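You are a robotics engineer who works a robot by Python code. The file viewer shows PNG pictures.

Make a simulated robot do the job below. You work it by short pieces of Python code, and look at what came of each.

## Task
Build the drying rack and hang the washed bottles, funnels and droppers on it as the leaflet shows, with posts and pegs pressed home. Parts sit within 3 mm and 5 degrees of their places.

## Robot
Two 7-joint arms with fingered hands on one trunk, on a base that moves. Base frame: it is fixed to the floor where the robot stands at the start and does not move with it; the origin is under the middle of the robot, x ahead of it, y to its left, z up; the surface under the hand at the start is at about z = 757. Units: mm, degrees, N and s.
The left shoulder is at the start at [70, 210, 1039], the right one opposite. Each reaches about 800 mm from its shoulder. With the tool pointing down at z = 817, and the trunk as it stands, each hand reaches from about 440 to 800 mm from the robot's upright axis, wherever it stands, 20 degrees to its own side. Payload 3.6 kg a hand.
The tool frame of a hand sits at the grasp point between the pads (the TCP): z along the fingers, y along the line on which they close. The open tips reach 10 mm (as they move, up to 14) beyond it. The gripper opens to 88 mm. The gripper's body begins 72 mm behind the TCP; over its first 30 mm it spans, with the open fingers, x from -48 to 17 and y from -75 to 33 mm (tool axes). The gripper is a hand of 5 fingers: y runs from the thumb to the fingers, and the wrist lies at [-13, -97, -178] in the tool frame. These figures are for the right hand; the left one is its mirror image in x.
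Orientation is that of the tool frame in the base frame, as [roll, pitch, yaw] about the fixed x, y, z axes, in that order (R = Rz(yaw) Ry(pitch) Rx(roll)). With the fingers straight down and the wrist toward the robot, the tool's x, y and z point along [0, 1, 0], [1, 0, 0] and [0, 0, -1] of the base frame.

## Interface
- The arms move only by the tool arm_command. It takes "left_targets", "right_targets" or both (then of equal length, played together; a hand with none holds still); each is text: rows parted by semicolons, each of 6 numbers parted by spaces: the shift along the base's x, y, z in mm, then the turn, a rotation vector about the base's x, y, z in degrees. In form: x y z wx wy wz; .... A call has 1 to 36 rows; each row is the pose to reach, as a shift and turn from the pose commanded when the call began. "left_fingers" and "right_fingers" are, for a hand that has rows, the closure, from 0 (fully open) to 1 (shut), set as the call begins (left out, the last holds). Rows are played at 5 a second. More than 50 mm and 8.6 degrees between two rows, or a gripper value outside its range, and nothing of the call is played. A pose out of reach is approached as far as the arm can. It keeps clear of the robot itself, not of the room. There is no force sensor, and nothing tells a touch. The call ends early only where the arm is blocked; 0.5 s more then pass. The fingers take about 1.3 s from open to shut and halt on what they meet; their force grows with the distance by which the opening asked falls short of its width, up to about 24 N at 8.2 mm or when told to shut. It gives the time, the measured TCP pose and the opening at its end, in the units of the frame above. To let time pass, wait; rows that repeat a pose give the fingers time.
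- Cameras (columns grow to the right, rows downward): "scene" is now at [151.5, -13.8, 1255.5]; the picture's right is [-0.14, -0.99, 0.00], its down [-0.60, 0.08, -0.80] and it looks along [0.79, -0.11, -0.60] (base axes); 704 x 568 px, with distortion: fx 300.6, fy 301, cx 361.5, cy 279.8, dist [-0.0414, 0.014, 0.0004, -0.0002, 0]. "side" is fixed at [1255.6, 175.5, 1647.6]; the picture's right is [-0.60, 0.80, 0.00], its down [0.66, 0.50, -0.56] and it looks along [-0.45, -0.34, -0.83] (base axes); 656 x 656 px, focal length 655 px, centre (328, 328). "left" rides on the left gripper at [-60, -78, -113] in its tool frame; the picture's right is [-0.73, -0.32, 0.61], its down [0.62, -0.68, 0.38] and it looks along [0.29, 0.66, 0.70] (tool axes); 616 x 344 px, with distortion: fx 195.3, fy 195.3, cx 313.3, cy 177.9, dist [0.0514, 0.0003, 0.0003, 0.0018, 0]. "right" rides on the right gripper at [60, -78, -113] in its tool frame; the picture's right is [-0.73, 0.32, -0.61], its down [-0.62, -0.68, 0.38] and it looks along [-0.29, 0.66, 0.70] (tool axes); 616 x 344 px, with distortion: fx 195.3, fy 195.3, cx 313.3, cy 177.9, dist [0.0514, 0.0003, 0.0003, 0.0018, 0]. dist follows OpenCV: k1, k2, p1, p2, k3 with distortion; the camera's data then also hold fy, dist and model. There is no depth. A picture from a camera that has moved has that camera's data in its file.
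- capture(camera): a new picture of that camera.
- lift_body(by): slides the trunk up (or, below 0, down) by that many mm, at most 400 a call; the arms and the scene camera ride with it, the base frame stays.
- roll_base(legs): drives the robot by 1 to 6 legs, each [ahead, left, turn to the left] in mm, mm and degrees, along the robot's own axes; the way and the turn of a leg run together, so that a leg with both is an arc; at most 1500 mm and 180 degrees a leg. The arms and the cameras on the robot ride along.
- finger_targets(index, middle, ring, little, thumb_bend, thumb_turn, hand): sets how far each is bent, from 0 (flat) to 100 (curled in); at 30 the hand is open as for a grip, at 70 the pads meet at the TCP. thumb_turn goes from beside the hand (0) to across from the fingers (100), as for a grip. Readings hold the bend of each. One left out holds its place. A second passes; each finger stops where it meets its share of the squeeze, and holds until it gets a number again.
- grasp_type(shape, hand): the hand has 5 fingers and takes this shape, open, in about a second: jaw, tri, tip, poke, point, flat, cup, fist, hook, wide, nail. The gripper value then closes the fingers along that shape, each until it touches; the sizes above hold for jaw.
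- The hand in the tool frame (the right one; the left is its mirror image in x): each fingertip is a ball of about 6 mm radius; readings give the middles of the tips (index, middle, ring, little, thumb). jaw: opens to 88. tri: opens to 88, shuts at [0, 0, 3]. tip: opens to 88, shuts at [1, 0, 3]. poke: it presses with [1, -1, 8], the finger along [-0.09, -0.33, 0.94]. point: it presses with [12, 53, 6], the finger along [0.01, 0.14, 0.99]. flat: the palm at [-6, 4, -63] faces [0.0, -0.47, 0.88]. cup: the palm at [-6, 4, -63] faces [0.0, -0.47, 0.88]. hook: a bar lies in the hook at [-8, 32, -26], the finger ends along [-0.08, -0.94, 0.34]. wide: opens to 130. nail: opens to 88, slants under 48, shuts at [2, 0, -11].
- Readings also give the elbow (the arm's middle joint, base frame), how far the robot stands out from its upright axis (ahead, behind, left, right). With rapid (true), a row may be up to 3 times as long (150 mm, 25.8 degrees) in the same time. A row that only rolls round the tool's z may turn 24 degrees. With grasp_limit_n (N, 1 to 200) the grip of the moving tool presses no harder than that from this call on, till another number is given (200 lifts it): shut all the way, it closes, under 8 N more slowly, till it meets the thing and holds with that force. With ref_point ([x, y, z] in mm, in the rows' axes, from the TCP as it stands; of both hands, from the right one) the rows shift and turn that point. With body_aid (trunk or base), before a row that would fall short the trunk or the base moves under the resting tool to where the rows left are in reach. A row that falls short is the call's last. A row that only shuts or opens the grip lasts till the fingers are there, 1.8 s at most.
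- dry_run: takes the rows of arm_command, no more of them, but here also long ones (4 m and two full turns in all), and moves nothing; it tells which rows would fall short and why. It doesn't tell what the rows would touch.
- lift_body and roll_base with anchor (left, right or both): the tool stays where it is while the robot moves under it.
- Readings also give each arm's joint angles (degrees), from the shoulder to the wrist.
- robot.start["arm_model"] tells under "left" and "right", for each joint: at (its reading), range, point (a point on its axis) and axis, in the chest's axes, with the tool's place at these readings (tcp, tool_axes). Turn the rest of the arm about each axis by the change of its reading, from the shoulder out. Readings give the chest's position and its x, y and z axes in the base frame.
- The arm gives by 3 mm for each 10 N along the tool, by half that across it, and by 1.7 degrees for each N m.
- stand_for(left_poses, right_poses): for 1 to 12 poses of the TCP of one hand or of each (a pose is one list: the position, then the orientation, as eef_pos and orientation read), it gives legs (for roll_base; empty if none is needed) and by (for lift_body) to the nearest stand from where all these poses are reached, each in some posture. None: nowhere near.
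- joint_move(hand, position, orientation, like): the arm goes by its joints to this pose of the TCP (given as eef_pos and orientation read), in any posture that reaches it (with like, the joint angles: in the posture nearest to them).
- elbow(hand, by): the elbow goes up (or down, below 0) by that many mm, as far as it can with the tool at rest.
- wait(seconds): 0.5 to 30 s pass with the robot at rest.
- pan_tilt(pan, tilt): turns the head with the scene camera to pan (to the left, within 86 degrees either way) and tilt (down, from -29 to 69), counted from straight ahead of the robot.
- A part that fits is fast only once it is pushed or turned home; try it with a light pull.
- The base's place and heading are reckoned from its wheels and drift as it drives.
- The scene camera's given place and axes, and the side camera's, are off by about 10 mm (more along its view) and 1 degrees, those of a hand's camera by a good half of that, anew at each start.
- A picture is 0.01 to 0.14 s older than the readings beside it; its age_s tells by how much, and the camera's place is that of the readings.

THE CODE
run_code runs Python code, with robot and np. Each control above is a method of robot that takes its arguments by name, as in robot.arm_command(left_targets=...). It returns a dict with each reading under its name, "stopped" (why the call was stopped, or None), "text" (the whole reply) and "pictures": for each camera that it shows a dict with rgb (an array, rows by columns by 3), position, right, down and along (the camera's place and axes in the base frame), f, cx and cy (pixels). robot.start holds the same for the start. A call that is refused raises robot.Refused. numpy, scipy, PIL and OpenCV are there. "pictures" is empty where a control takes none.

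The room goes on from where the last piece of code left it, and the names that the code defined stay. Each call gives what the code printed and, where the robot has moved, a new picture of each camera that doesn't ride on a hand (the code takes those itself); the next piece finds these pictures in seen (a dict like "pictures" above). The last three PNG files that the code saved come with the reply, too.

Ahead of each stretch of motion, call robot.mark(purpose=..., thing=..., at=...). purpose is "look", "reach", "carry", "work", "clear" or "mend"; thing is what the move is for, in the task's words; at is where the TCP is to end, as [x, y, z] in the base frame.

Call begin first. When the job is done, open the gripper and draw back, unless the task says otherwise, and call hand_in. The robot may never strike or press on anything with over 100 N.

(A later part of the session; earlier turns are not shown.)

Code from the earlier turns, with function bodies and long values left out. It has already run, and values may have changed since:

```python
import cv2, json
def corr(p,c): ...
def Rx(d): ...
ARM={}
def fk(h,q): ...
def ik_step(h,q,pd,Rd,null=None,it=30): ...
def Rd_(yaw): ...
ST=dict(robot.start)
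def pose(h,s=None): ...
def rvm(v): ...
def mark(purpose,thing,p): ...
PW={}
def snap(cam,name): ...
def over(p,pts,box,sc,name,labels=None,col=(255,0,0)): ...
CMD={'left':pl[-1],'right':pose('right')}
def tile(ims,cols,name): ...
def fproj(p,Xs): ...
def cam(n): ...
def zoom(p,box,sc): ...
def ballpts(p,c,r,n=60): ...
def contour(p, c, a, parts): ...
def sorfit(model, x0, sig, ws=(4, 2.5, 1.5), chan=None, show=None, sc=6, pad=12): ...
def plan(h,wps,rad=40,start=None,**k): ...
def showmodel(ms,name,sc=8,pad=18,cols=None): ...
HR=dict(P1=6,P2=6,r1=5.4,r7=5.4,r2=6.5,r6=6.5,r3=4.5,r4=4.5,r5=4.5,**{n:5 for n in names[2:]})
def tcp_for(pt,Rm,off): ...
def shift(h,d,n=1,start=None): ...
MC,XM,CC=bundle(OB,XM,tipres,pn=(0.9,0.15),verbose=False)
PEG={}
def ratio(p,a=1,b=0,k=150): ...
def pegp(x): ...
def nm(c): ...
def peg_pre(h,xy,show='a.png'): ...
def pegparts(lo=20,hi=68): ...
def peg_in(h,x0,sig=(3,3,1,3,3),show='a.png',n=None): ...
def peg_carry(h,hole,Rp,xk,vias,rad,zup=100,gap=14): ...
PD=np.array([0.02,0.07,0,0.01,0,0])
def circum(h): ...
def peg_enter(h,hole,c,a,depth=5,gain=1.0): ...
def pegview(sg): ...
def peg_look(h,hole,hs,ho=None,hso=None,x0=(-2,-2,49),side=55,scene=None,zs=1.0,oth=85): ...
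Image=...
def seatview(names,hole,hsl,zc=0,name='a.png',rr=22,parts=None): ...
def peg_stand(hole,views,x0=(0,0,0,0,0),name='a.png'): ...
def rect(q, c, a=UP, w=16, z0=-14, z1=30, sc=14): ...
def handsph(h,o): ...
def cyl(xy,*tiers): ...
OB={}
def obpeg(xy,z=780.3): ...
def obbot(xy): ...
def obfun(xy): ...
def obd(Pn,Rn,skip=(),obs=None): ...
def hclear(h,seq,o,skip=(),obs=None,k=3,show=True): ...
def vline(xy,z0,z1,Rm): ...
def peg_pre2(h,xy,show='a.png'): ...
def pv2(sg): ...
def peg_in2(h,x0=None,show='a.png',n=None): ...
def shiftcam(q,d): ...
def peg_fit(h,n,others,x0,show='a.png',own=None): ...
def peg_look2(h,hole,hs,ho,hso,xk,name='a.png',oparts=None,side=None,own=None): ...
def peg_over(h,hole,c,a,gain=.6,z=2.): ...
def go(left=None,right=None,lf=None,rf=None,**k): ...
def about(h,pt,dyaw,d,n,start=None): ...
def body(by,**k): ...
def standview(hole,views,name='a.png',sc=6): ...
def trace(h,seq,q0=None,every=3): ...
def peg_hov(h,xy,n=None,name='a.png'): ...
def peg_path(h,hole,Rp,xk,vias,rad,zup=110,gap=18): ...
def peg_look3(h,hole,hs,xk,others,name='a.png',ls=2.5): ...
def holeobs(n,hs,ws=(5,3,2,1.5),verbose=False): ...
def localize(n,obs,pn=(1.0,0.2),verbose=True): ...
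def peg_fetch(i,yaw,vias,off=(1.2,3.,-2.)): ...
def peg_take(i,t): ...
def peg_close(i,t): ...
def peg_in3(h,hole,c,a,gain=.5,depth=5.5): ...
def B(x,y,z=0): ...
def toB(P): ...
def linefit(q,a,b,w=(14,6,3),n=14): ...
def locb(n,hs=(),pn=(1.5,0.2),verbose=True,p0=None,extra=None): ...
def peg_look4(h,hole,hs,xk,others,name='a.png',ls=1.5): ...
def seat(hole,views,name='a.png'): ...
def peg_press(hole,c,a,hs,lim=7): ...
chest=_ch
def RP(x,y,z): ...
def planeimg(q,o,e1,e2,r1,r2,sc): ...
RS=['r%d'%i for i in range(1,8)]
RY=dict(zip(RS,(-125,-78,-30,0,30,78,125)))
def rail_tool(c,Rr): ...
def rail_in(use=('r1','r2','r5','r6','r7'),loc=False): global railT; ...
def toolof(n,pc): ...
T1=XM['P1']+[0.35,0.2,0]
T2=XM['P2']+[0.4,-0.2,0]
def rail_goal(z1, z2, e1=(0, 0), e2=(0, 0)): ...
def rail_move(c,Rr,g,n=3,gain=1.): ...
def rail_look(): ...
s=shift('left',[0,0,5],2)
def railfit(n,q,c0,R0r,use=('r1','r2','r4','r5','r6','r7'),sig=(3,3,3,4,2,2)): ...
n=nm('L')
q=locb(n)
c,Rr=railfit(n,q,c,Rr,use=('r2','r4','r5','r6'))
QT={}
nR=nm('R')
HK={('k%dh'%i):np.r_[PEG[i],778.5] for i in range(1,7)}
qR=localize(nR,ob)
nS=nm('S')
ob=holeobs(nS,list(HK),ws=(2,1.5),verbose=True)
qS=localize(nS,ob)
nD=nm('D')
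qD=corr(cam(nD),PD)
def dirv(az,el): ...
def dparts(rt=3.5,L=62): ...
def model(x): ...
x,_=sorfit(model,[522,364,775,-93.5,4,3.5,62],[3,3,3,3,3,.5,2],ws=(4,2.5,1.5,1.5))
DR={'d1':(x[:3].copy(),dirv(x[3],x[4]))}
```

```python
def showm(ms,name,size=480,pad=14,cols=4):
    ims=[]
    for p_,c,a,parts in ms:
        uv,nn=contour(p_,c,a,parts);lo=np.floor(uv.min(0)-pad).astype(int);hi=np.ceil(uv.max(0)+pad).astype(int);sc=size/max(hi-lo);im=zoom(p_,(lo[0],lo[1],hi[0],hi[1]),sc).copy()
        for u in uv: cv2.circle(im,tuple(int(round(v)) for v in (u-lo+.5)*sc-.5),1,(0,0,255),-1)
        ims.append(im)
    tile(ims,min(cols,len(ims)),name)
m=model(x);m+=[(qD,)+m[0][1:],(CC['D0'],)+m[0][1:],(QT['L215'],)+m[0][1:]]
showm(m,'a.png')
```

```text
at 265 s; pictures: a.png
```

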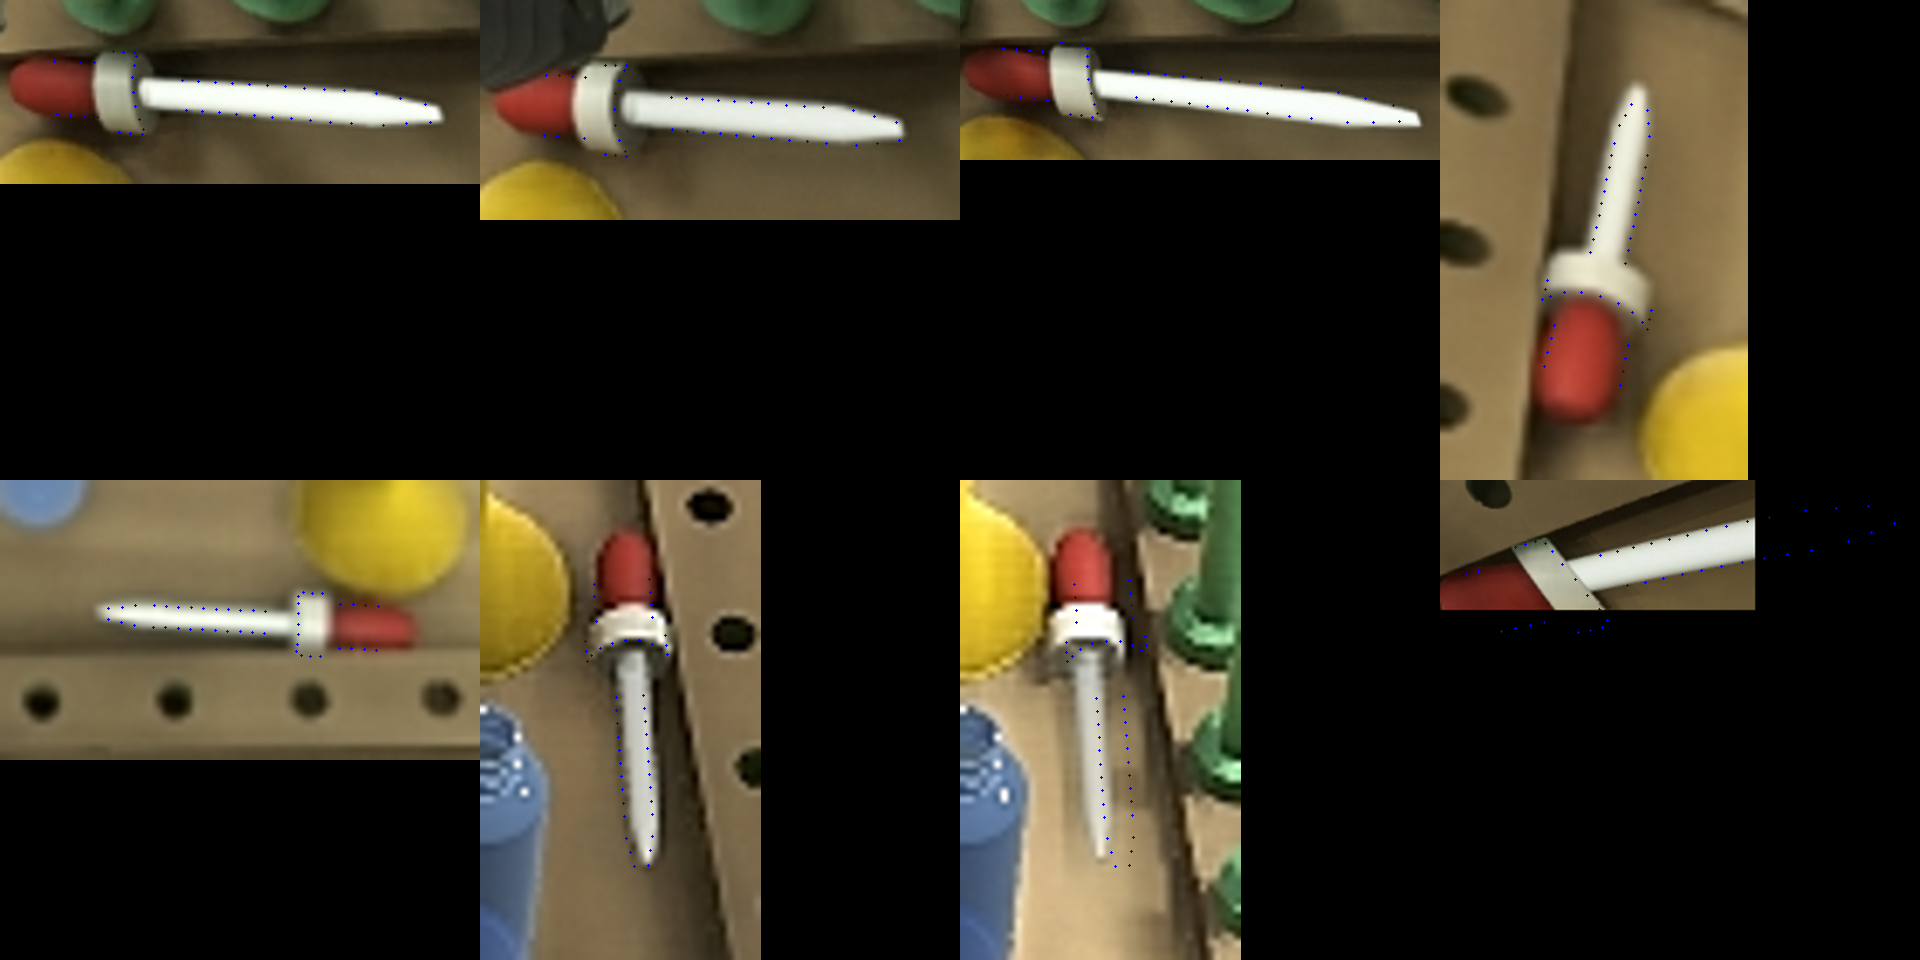

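```python
def dfit(x0,qs,sig=(4,4,1.5,4,1.5),ws=(4,2.5,1.5,1.5),pf=None):
    def model(x):
        a=dirv(x[3],x[4]);return [(q,x[:3],a,(pf(q) if pf else dparts())+([('c',0,10,-50,50,7)] if (q['position']-x[:3])@a<0 else [('c',10,10,-50,50,7)])) for q in qs]
    x,_=sorfit(model,x0,sig,ws=ws);return x,model(x)
qD=localize(nD,holeobs(nD,list(HK),ws=(2,1.5)),pn=(3,.3))
ms=[]
x,m=dfit([521.5,364,773.5,-93.7,3],[qR,qS,qD]);ms+=m;DR['d1']=(x[:3],dirv(x[3],x[4]))
for d in('d2','d3'):
    u=XM[d+'c']-XM[d+'tip'];az=np.degrees(np.arctan2(u[1],u[0]));u/=np.linalg.norm(u);c0=XM[d+'c']-5*u
    x,m=dfit([c0[0],c0[1],773.5,az,3],[qR,qS,qD] if d=='d2' else [qS,qD],ws=(6,4,2.5,1.5));ms+=m;DR[d]=(x[:3],dirv(x[3],x[4]))
showm(ms,'a.png',size=440)
for d in DR: print(d,DR[d][0],'tip',DR[d][0]-62*DR[d][1],'bulb end',DR[d][0]+38*DR[d][1])
Image.fromarray(planeimg(qS,np.array([0,0,773.]),np.array([0,-1.,0]),np.array([1.,0,0]),(-490,-180),(470,740),5)).save('b.png')
```

```text
D230 loc [ 0.05 -0.4   0.85  0.08  0.01  0.02] res [0.07 0.08 0.03 0.05 0.1  0.04]
fit [520.9  364.98 773.48 -94.22  -1.1 ] +- [0.08 0.2  0.23 0.13 0.57] med res 0.24 inl 0.84
fit [ 618.01  379.19  773.45 -107.52   -0.86] +- [0.11 0.22 0.26 0.2  0.69] med res 0.25 inl 0.91
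fit [680.52 317.34 774.66 -20.37  -0.01] +- [0.21 0.21 0.31 0.33 0.53] med res 0.27 inl 0.87
d1 [520.9 365.  773.5] tip [525.5 426.8 774.7] bulb end [518.1 327.1 772.8]
d2 [618.  379.2 773.5] tip [636.7 438.3 774.4] bulb end [606.6 343.  772.9]
d3 [680.5 317.3 774.7] tip [622.4 338.9 774.7] bulb end [716.1 304.1 774.7]
at 265 s; pictures: a.png, b.png
```

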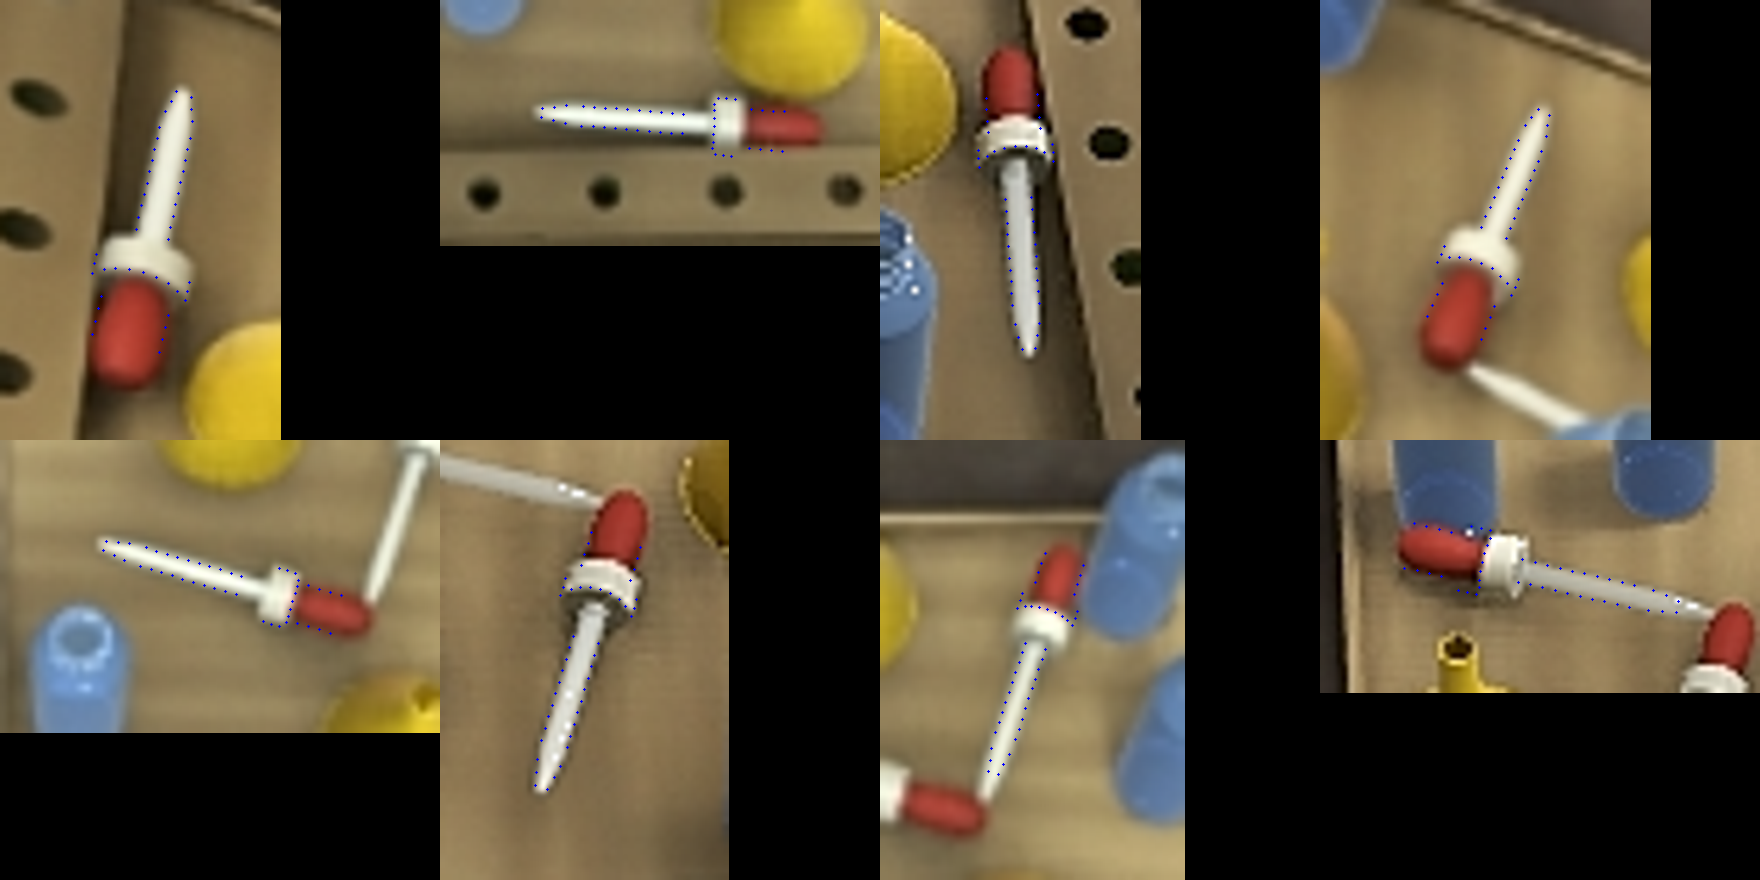

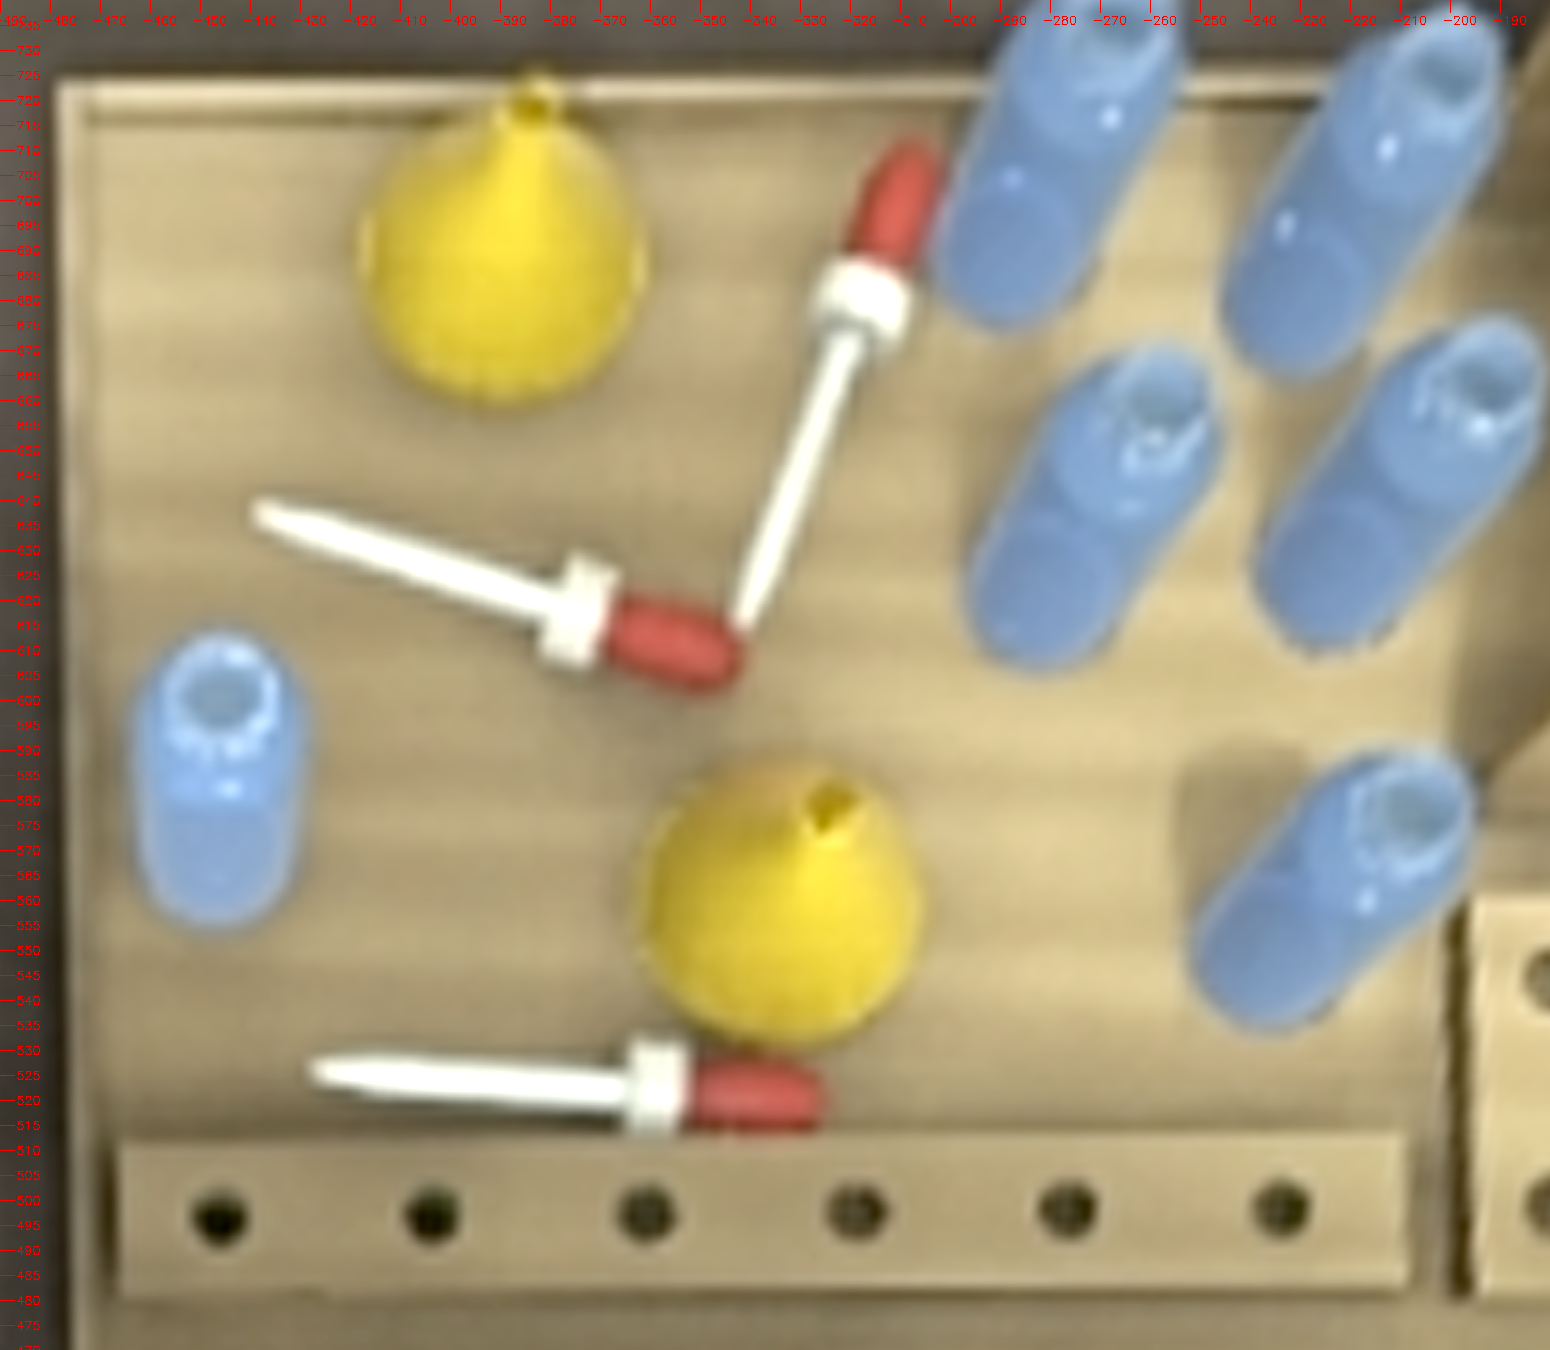

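```python
DR['d3']=(np.array([675.0,319.4,773.8]),dirv(-20.3,0))
for d in('d1','d2'): c_,a_=DR[d];a_=np.r_[a_[:2],0];DR[d]=(np.r_[c_[:2],773.7],a_/np.linalg.norm(a_))
def obdrop(c,a): return sum([cyl(c+a*s,(10 if 0<s<10 else 7 if s>0 else 3.5,764,c[2]+(10 if 0<s<10 else 7 if s>0 else 3.5))) for s in list(range(-60,-2,5))+[5,17,23,30]],[])
for d in DR: OB[d]=obdrop(*DR[d])
def obfun(xy): return cyl(xy,*[(r,763,z) for r,z in((28.5,767),(25.5,771),(22.5,776),(19.5,781),(16.5,786),(13.5,791),(10.5,796),(7.5,801),(5.5,825))])
for k in('f1','f2'): OB[k]=obfun(XM[k])
def armsph(h,q):
    c,Rc=chest();P=fk(h,q)[2]@Rc.T+c;S=[np.r_[P[1]*(1-t)+P[3]*t,62] for t in np.linspace(.2,.9,6)]+[np.r_[P[3],76]]+[np.r_[P[3]*(1-t)+P[5]*t,55] for t in np.linspace(.15,.9,7)]+[np.r_[P[5],64]]
    return np.array(S)
def check(h,seq,o,q0=None,skip=(),k=4,show=True,part=None):
    c,Rc=chest();q=np.array(ST[h+'_joint angles'] if q0 is None else q0,float);A=ARM[h];best={};fails=[];step=0;S=handsph(h,o);qs=[]
    for i,(p,Rm) in enumerate(seq):
        q2,ok=ik_step(h,q,Rc.T@(p-c),Rc.T@Rm);step=max(step,np.abs(q2-q).max());q=q2;qs.append(q)
        if not ok: fails.append(i)
        T=armsph(h,q)
        for d,n in obd(T[:,:3],T[:,3]): best['arm-'+n]=min(best.get('arm-'+n,1e9),d)
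        for d,n in obd(p+S[:,:3]@Rm.T,S[:,3],skip): best[n]=min(best.get(n,1e9),d)
        if part is not None:
            for d,n in obd(p+part[:,:3]@Rm.T,part[:,3],skip): best['part-'+n]=min(best.get('part-'+n,1e9),d)
    qs=np.array(qs);r=sorted((d,n) for n,d in best.items())[:k]
    if show: print(h,'n',len(seq),'fails',fails,'step %.0f'%step,' '.join('%s:%.0f'%(n,d) for d,n in r),'| q',q.round().astype(int),'J6',qs[:,5].min().round(),qs[:,5].max().round(),'elbow',armsph(h,q)[6,:3].round())
    return q
def dpick(d,s,dyaw=0,roll=0,off=0,z=773.3):
    c,a=DR[d];yaw=np.degrees(np.arctan2(a[1],a[0]))+90+dyaw;Rm=Rd_(yaw)@Rx(roll);pt=c-s*a;pt[2]=z
    return tcp_for(pt,Rm,[0,-off,3]),Rm
for d,sk in(('d2',['d2']),('d3',['d2','d3']),('d1',['d1','d2','d3'])):
  for s_,dy,ro,of,o in((38,0,0,0,22),(38,0,-12,0,20),(38,0,12,0,20),(40,15,0,8,34),(40,20,-10,6,28),(40,20,10,6,28),(42,25,-10,8,30)):
    p,Rm=dpick(d,s_,dy,ro,of);print(d,(s_,dy,ro,of,o),hclear('right',[(p+[0,0,z],Rm) for z in(0,15,30,50,80)],o,sk,show=False,k=4),'tool z',Rm[:,2])
```

```text
d2 (38, 0, 0, 0, 22) b6:1 f2:15 d3:30 f1:53 tool z [ 0.  0. -1.]
d2 (38, 0, -12, 0, 20) b6:-13 f2:18 d3:31 f1:51 tool z [ 0.2 -0.1 -1. ]
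d2 (38, 0, 12, 0, 20) f2:8 b6:13 d3:29 f1:53 tool z [-0.2  0.1 -1. ]
d2 (40, 15, 0, 8, 34) f2:1 b6:9 d3:42 f1:64 tool z [ 0.  0. -1.]
d2 (40, 20, -10, 6, 28) b6:1 f2:7 d3:44 f1:58 tool z [ 0.2  0.  -1. ]
d2 (40, 20, 10, 6, 28) f2:-2 b6:16 d3:44 f1:64 tool z [-0.2 -0.  -1. ]
d2 (42, 25, -10, 8, 30) b6:4 f2:4 d3:50 f1:58 tool z [ 0.2  0.  -1. ]
d3 (38, 0, 0, 0, 22) b4:-9 b5:13 f2:19 b1:27 tool z [ 0.  0. -1.]
d3 (38, 0, -12, 0, 20) b4:-21 b1:-1 b2:5 b5:6 tool z [ 0.1  0.2 -1. ]
d3 (38, 0, 12, 0, 20) b4:3 f2:12 b5:23 f1:39 tool z [-0.1 -0.2 -1. ]
d3 (40, 15, 0, 8, 34) b4:-3 f2:6 b5:19 b1:23 tool z [ 0.  0. -1.]
d3 (40, 20, -10, 6, 28) b4:-15 b1:4 b5:8 f2:13 tool z [ 0.   0.2 -1. ]
d3 (40, 20, 10, 6, 28) f2:2 b4:5 b5:31 f1:40 tool z [-0.  -0.2 -1. ]
d3 (42, 25, -10, 8, 30) b4:-12 b1:8 b5:9 f2:11 tool z [-0.   0.2 -1. ]
d1 (38, 0, 0, 0, 22) holder:-12 f1:14 b6:16 leaf:44 tool z [ 0.  0. -1.]
d1 (38, 0, -12, 0, 20) holder:-10 f1:18 b6:19 water:28 tool z [ 0.2 -0.  -1. ]
d1 (38, 0, 12, 0, 20) holder:-9 f1:10 b6:12 leaf:52 tool z [-0.2  0.  -1. ]
d1 (40, 15, 0, 8, 34) holder:-9 b6:2 f1:16 water:63 tool z [ 0.  0. -1.]
d1 (40, 20, -10, 6, 28) holder:-9 b6:5 f1:19 water:26 tool z [ 0.2  0.  -1. ]
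d1 (40, 20, 10, 6, 28) holder:-7 b6:-2 f1:15 leaf:69 tool z [-0.2 -0.  -1. ]
d1 (42, 25, -10, 8, 30) holder:-8 b6:-0 f1:24 water:30 tool z [ 0.2  0.1 -1. ]
at 265 s; pictures: none, as the robot has not moved
```

```python
def handover_im(q,h,tp,tR,o,size=620):
    S=handsph(h,o);S=S[S[:,2]>-130];P=tp+S[:,:3]@tR.T;uv=fproj(q,P);r=S[:,3]*q['f']/((P-q['position'])@q['along'])
    lo=np.floor((uv-r[:,None]).min(0)-8).astype(int);hi=np.ceil((uv+r[:,None]).max(0)+8).astype(int);sc=size/max(hi-lo);im=zoom(q,(lo[0],lo[1],hi[0],hi[1]),sc).astype(float);im=(np.clip(im/np.percentile(im,90),0,1)**.6*255).astype(np.uint8).copy()
    m=np.zeros(im.shape[:2],np.uint8)
    for p_,r_ in zip(P,S[:,3]):
        b=fproj(q,ballpts(q,p_,r_,24));cv2.fillPoly(m,[np.round((b-lo+.5)*sc-.5).astype(np.int32)],255)
    cs,_=cv2.findContours(m,cv2.RETR_LIST,cv2.CHAIN_APPROX_NONE);cv2.drawContours(im,cs,-1,(255,0,0),1);return im
print([ (k,PW[k]['cam']) for k in PW if k[1:] in('107','108','109','110','111','112')])
tp,tR=pose('right');ims=[handover_im(qD,'right',tp,tR,27),handover_im(qS,'right',tp,tR,27)]
tl,tRl=pose('left');ims+=[handover_im(qS,'left',tl,tRl,47),handover_im(qD,'left',tl,tRl,47)]
k=[k for k in PW if k[0]=='L' and k[1:] in('108','109','110')][0];kr='R%d'%(int(k[1:])-1);ims.append(handover_im(cam(k),'right',*PW[kr]['tool'],6))
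ims.append(handover_im(cam('R151'),'left',*PW['L150']['tool'],30))
tile(ims,3,'a.png')
```

```text
[('S107', 'scene'), ('D108', 'side'), ('R109', 'right'), ('L110', 'left'), ('D111', 'side'), ('S112', 'scene')]
at 265 s; pictures: a.png
```

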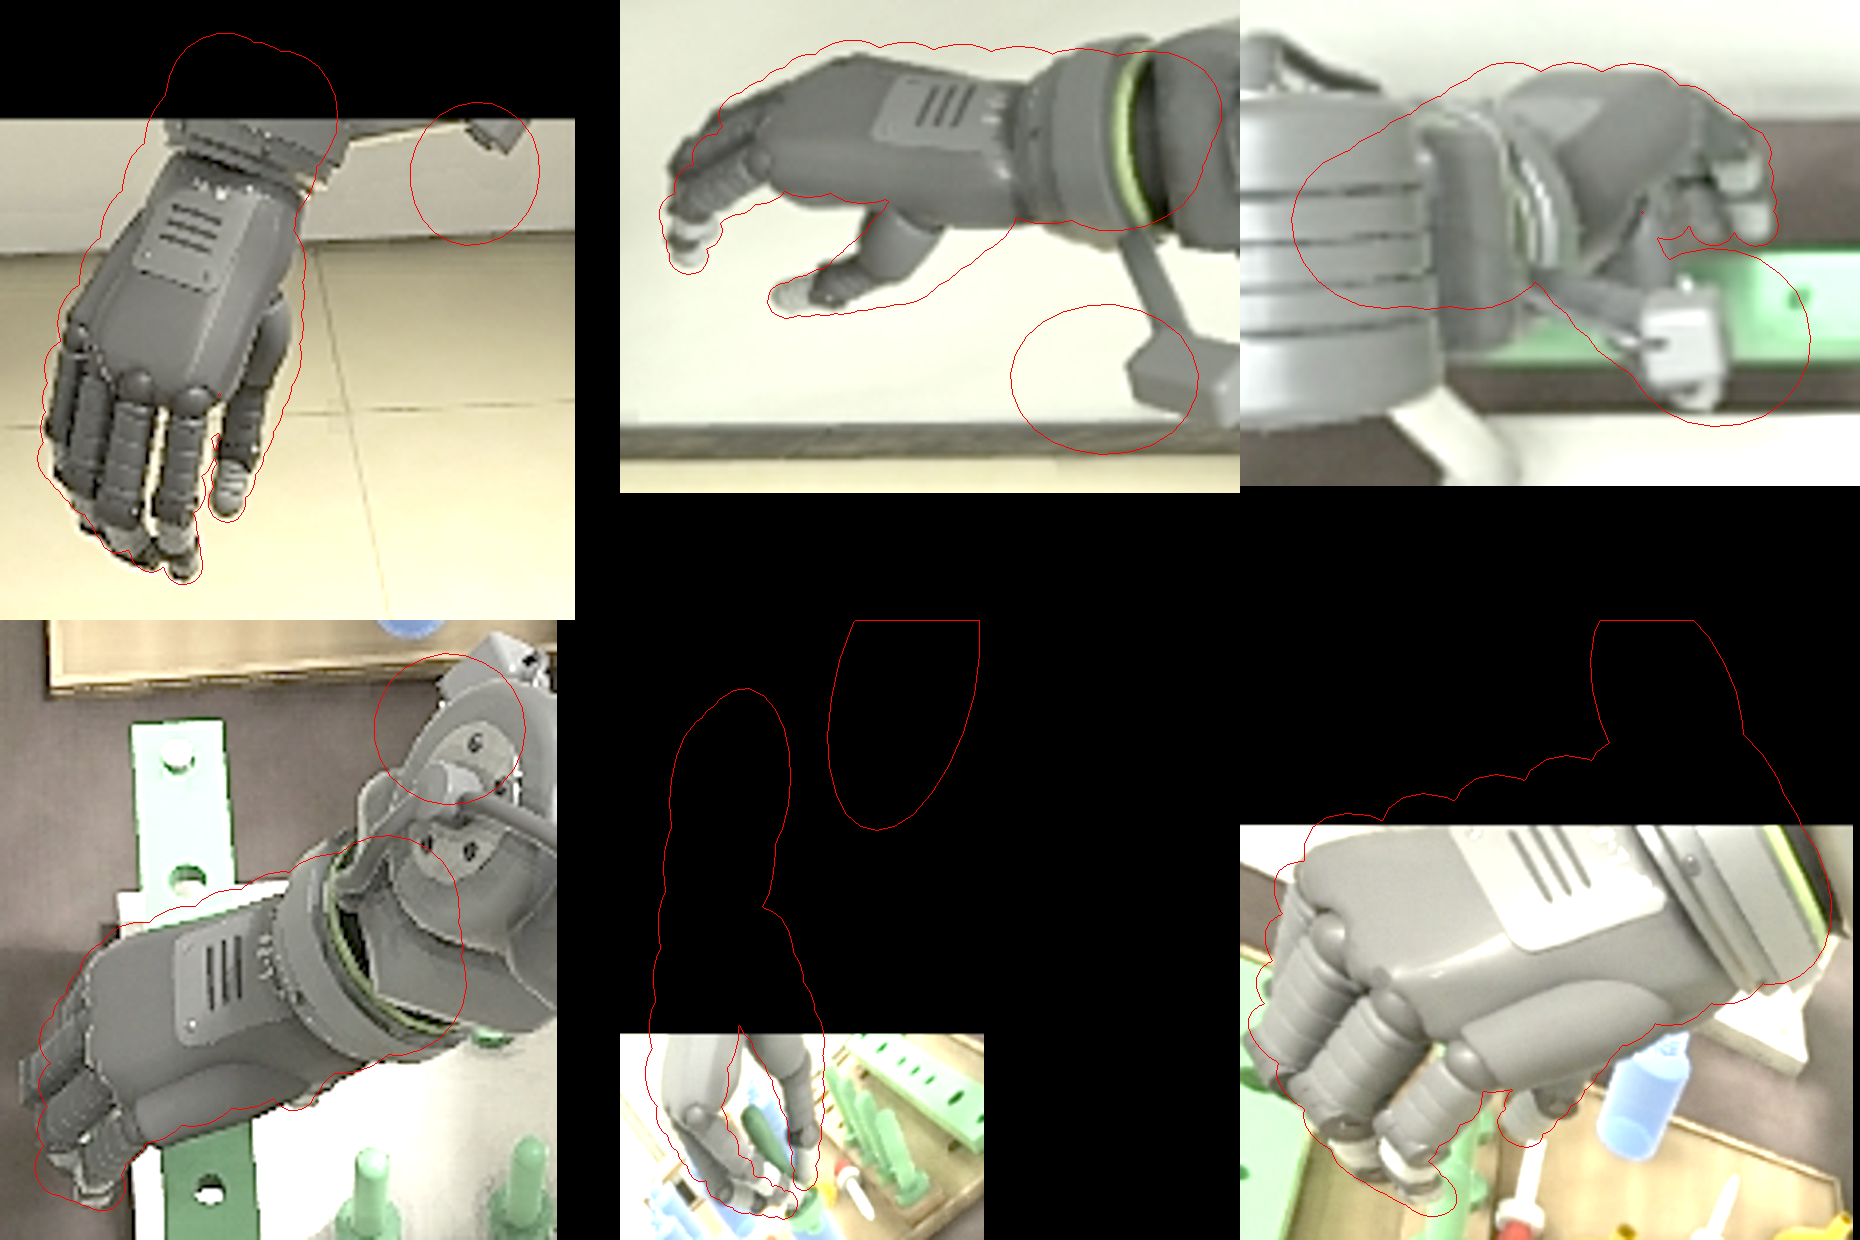

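```python
def handsph(h,o):
    S=[]
    def cap(a,ra,b,rb,n=4):
        for t in np.linspace(0,1,n): S.append(np.r_[np.array(a)*(1-t)+np.array(b)*t,ra*(1-t)+rb*t])
    for xt,xm,xk_,zt,zm in((5,8,10,3,-22),(-9,-7,-6,3,-22),(-23,-22,-22,0,-24),(-36,-38,-39,-11,-33)):
        cap((xt,6+o/2,zt),6.5,(xm,26+.36*o,zm),8.5);cap((xm,26+.36*o,zm),8.5,(xk_,23,-62),10)
    cap((0,-7-o/2,3),6.5,(1,-19-.33*o,-24),8.5);cap((1,-19-.33*o,-24),8.5,(2,-27-.13*o,-50),13);cap((2,-27-.13*o,-50),13,(0,-29,-82),14)
    for x in(-33,-15,3): cap((x,14,-76),15,(x*.6-6,-55,-125),20,6)
    cap((-13,-64,-134),38,(-13,-97,-178),50,3);cap((60,-80,-116),16,(68,-94,-132),20,2);cap((62,-95,-135),12,(10,-85,-160),12,3)
    S=np.array(S)
    if h=='left': S[:,0]*=-1
    return S
def Rh(phi,up=-1):
    z=dirv(phi,0);x=np.array([0,0,up*1.]);return np.c_[x,np.cross(z,x),z]
dpart=np.array([[-38-s,0,3,r] for s,r in((-58,3),(-45,4),(-30,4),(-15,4),(5,11),(18,7),(31,7))],float)
pk,Rk=dpick('d2',38,0,6)
s0=plan('right',[(np.r_[pk[:2],900],Rk),(pk,Rk)],rad=40);q0=check('right',s0,22,skip=['d2'])
for Hp,phi in(((640,430,965),0),((640,430,965),25),((640,470,965),40),((620,470,965),60),((660,450,965),20),((680,450,965),10)):
    HR_=Rh(phi);Ht=tcp_for(Hp,HR_,[0,0,3])
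    s1=plan('right',[(np.r_[pk[:2],880],Rk),(Ht,HR_)],rad=40,start=(pk,Rk));print(Hp,phi);q1=check('right',s1,4,q0,skip=['d2'],part=dpart)
    for yl in(-20,-50):
        Rl=Rd_(yl);Lt=tcp_for(np.array(Hp)+[0,0,58],Rl,[1.7,-.5,0])
        sl=plan('left',[(CMD['left'][0]+[0,0,70],CMD['left'][1]),(Lt+[0,0,45],Rl),(Lt,Rl)],rad=30);check('left',sl,30,skip=['rail'])
```

```text
right n 16 fails [] step 19 f2:8 b6:12 d3:30 arm-b6:46 | q [  57    8 -115   83   23  -69  113] J6 -81.0 -42.0 elbow [ 489.  188. 1121.]
(640, 430, 965) 0
right n 24 fails [7, 8, 9, 10, 11, 12, 13, 14, 15, 16, 17] step 43 part-d3:4 b6:14 f2:19 part-f1:19 | q [  69   20 -137  109  -60  -73   40] J6 -81.0 -70.0 elbow [ 494.  118. 1173.]
left n 13 fails [] step 8 H2:57 P1:84 P2:85 H1:90 | q [  85   32 -106  128   37  -79   96] J6 -81.0 -47.0 elbow [ 617.  751. 1270.]
left n 13 fails [] step 7 H2:57 P1:83 P2:85 H1:90 | q [ 78  42 -97 127  43 -60  57] J6 -64.0 -47.0 elbow [ 593.  800. 1243.]
(640, 430, 965) 25
right n 26 fails [8, 9, 10, 11, 12, 13] step 40 part-d3:5 b6:14 f2:19 part-f1:20 | q [  79   21 -147  102  -87  -60   68] J6 -81.0 -60.0 elbow [ 507.  105. 1222.]
left n 13 fails [] step 8 H2:57 P1:84 P2:85 H1:90 | q [  85   32 -106  128   37  -79   96] J6 -81.0 -47.0 elbow [ 617.  751. 1270.]
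left n 13 fails [] step 7 H2:57 P1:83 P2:85 H1:90 | q [ 78  42 -97 127  43 -60  57] J6 -64.0 -47.0 elbow [ 593.  800. 1243.]
(640, 470, 965) 40
right n 27 fails [8, 9, 10, 11] step 35 part-d3:5 b6:14 f2:19 part-f1:20 | q [  81   15 -147   93 -103  -57   85] J6 -81.0 -57.0 elbow [ 522.  134. 1228.]
left n 12 fails [] step 8 H2:57 P2:85 P1:88 H1:90 | q [  81   41 -103  133   35  -79   91] J6 -81.0 -47.0 elbow [ 597.  797. 1256.]
left n 12 fails [] step 7 H2:58 P2:85 P1:86 H1:90 | q [ 77  50 -98 131  44 -57  53] J6 -60.0 -47.0 elbow [ 571.  839. 1248.]
(620, 470, 965) 60
right n 29 fails [8, 9] step 34 part-d3:5 b6:14 b4:17 f2:19 | q [  81   13 -147   82 -129  -64  107] J6 -81.0 -64.0 elbow [ 526.  143. 1229.]
left n 12 fails [] step 14 H2:58 P2:85 P1:87 H1:90 | q [  88   39 -111  136   35  -79   99] J6 -81.0 -47.0 elbow [ 605.  786. 1278.]
left n 12 fails [] step 7 H2:58 P2:85 P1:86 H1:90 | q [ 77  51 -98 134  41 -59  56] J6 -62.0 -47.0 elbow [ 569.  840. 1245.]
(660, 450, 965) 20
right n 26 fails [8, 9, 10, 11, 12, 13, 14] step 36 part-d3:4 b6:14 f2:19 part-f1:19 | q [  80   15 -147  100  -76  -63   64] J6 -81.0 -63.0 elbow [ 521.  135. 1221.]
left n 12 fails [] step 8 H2:58 P2:85 P1:86 H1:90 | q [  80   38 -100  127   36  -79   88] J6 -81.0 -47.0 elbow [ 603.  780. 1249.]
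left n 12 fails [] step 7 H2:58 P2:85 P1:86 H1:90 | q [ 78  46 -97 125  46 -56  52] J6 -60.0 -47.0 elbow [ 584.  819. 1249.]
(680, 450, 965) 10
right n 25 fails [8, 9, 10, 11, 12, 13, 14, 15] step 33 part-d3:4 b6:14 f2:19 part-f1:19 | q [  78   12 -144  100  -64  -67   57] J6 -81.0 -67.0 elbow [ 523.  148. 1212.]
left n 12 fails [] step 8 H2:58 P2:85 P1:88 H1:90 | q [ 76  39 -95 124  37 -78  83] J6 -80.0 -47.0 elbow [ 599.  784. 1236.]
left n 12 fails [] step 7 H2:58 P2:85 P1:86 H1:90 | q [ 79  45 -97 121  49 -54  48] J6 -59.0 -47.0 elbow [ 586.  816. 1252.]
at 265 s; pictures: none, as the robot has not moved
```

```python
import inspect, time
names=['upd','pose','chest','body','Rd_','Rh','Rx','rvm','rv','align','dirv','tcp_for','moved','about','plan','dense','timed','shift','hold','go','mark','sim','trace','check','hclear','handsph','armsph','obd','cyl','obpeg','obbot','obfun','obdrop','vline','dry','dryw','selfmotion','fk','ik_step','dpick','dpart','nm','snap','cam','corr','locb','localize','holeobs','holefit2','toolof','fproj','onz','tri','zoom','over','tile','rect','planeimg','contour','sorfit','showm','showmodel','shiftcam','tool2w','circum','dparts','dfit','railfit','seat','standview']
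am=robot.start['arm_model']
print(am if isinstance(am,str) else {k:v for k,v in am.items()})
print([k for k in ST.keys()])
for h in ('left','right'):
    print(h,pose(h),ST[h+'_joint angles'])
print(chest())
```

```text
{'left': {'at': [105.53, 59.54, -85.03, 109.82, 75.04, -80.92, 51.01], 'range': [[-66.0, 170.0], [-23.0, 147.0], [-147.0, 147.0], [2.0, 144.0], [-164.0, 164.0], [-81.0, 81.0], [-172.0, 172.0]], 'point': [[67.2, 142.2, 0.3], [67.2, 210.2, 0.4], [112.1, 289.5, 13.0], [240.3, 459.9, 51.6], [316.6, 407.0, 81.8], [433.5, 255.0, 131.4], [466.8, 255.1, 87.6]], 'axis': [[0.0, -1.0, -0.0001], [-0.2703, -0.0001, 0.9628], [-0.4881, -0.862, -0.1371], [0.3411, -0.0438, -0.939], [-0.5903, 0.7674, -0.2503], [-0.6186, -0.6293, -0.4704], [-0.6051, -0.0002, 0.7961]], 'slides': [False, False, False, False, False, False, False], 'tcp': [531.1, 242.5, -46.1], 'tool_axes': [[-0.0003, 1.0, 0.0001], [1.0, 0.0003, 0.0041], [0.0041, 0.0001, -1.0]]}, 'right': {'at': [115.82, 54.52, -92.89, 109.81, 79.65, -80.93, 56.28], 'range': [[-66.0, 170.0], [-23.0, 147.0], [-147.0, 147.0], [2.0, 144.0], [-164.0, 164.0], [-81.0, 81.0], [-172.0, 172.0]], 'point': [[67.2, -142.5, 0.3], [67.2, -210.4, 0.3], [115.2, -285.4, 23.7], [249.1, -443.4, 87.3], [320.4, -383.4, 116.6], [425.7, -220.8, 157.5], [459.0, -220.8, 113.7]], 'axis': [[0.0, -1.0, -0.0001], [0.438, 0.0001, -0.899], [0.5217, -0.8144, 0.2541], [-0.4006, 0.0291, 0.9158], [0.5318, 0.8213, 0.2065], [0.662, -0.5552, 0.5034], [0.6053, 0.0001, -0.796]], 'slides': [False, False, False, False, False, False, False], 'tcp': [523.4, -208.1, -19.9], 'tool_axes': [[0.0, 1.0, 0.0001], [1.0, 0.0, 0.0044], [0.0044, 0.0001, -1.0]]}}
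['stopped', 'text', 'time', 'left_eef_pos', 'left_orientation', 'left_opening', 'left_shape', 'left_bend', 'left_fingertips', 'left_joint angles', 'left_elbow', 'right_eef_pos', 'right_orientation', 'right_opening', 'right_shape', 'right_bend', 'right_fingertips', 'right_joint angles', 'right_elbow', 'trunk travel left (down, up)', 'robot x, y, heading', 'stands out', 'chest position', 'chest axes', 'head pan, tilt', 'pictures', 'arm_model', "left joints allow a turn about the tool's z of", "right joints allow a turn about the tool's z of"]
left (array([675. , 724. , 905.6]), array([[ 0.,  1., -0.],
       [ 1., -0., -0.],
       [-0., -0., -1.]])) [61.4, 79.8, -104.9, 122.1, 14.1, -47.0, 89.7]
right (array([590.6, 152.3, 987.8]), array([[-0.8,  0.6,  0. ],
       [ 0.6,  0.8,  0. ],
       [-0. ,  0. , -1. ]])) [54.9, 74.7, -74.8, 114.7, 94.8, -44.3, -35.7]
(array([ 218.3,  469.1, 1299. ]), array([[ 1. ,  0.2,  0. ],
       [-0.2,  1. , -0. ],
       [-0. , -0. ,  1. ]]))
at 265 s; pictures: none, as the robot has not moved
```

```python
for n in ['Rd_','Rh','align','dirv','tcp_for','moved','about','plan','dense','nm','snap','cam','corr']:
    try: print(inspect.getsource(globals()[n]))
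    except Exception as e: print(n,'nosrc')
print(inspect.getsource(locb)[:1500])
ns=nm('side');snap('side',ns);Image.fromarray(zoom(PW[ns],(60,120,600,560),2.5)).save('a.png')
nc=nm('scene');snap('scene',nc);Image.fromarray(zoom(PW[nc],(0,100,704,568),2)).save('b.png')
print(ns,nc,ST['head pan, tilt'],ST['trunk travel left (down, up)'])
```

```text
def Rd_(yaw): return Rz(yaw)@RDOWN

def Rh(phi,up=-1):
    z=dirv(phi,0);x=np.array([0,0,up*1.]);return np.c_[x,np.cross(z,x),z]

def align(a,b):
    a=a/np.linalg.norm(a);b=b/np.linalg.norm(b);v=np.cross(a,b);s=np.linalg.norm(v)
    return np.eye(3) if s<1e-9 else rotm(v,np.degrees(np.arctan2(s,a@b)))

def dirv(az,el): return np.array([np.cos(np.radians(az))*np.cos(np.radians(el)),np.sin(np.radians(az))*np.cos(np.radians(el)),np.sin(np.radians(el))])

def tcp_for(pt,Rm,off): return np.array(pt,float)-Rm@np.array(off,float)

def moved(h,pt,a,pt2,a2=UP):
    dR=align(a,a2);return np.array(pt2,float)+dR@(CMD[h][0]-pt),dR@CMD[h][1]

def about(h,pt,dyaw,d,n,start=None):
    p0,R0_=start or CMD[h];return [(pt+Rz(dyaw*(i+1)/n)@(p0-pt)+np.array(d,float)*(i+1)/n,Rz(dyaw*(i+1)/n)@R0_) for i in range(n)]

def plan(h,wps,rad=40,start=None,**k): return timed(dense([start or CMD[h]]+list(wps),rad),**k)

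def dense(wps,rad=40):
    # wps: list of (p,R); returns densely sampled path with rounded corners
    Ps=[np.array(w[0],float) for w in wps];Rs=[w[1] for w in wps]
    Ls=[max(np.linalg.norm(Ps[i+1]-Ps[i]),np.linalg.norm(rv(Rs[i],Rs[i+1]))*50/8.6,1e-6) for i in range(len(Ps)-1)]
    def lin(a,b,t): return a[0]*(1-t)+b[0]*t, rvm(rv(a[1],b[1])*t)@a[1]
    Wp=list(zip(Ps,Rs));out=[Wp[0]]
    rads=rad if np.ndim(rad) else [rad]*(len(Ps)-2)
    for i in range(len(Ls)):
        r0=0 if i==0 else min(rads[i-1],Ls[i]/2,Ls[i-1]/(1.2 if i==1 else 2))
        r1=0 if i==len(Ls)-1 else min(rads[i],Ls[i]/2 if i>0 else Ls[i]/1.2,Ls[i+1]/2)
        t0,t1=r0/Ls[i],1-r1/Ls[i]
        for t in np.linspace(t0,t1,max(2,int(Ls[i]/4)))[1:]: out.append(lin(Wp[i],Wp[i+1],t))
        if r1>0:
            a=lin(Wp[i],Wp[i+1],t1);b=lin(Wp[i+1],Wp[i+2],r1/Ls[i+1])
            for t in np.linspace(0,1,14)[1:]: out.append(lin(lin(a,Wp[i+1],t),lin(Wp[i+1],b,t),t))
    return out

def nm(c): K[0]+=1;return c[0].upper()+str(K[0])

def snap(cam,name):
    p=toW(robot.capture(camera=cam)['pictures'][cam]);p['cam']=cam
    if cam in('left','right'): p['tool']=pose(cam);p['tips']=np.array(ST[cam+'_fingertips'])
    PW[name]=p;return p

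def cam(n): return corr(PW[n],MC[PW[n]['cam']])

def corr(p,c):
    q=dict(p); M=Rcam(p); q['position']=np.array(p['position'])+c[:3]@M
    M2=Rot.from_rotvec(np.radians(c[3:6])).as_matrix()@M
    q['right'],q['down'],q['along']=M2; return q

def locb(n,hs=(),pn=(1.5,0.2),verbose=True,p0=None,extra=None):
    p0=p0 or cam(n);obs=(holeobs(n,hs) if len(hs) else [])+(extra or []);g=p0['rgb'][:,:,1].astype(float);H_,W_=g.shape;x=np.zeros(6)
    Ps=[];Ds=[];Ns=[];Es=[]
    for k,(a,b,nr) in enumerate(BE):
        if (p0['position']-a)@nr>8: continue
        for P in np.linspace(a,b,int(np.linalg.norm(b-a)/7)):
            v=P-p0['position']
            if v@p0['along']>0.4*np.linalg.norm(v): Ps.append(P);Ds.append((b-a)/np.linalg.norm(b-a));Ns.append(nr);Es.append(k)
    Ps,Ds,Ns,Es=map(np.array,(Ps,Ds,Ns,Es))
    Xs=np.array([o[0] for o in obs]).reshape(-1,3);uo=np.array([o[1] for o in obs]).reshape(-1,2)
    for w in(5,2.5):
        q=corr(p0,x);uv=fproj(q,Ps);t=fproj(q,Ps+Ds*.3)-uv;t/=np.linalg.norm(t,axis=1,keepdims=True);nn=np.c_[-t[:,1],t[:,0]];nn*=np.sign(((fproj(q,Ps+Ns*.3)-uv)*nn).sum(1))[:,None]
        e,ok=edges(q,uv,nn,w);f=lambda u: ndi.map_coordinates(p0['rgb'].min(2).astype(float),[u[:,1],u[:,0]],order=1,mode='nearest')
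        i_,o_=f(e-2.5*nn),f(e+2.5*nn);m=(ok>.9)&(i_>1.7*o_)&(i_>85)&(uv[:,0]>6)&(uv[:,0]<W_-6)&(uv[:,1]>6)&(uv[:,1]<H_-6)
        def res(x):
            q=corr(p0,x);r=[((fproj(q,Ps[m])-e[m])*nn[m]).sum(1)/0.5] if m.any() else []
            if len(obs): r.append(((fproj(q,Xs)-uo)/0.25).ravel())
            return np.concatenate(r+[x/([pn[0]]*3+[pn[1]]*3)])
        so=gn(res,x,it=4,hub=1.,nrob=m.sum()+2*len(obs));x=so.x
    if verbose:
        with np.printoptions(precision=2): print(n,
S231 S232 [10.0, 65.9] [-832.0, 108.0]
at 265 s; pictures: a.png, b.png
```

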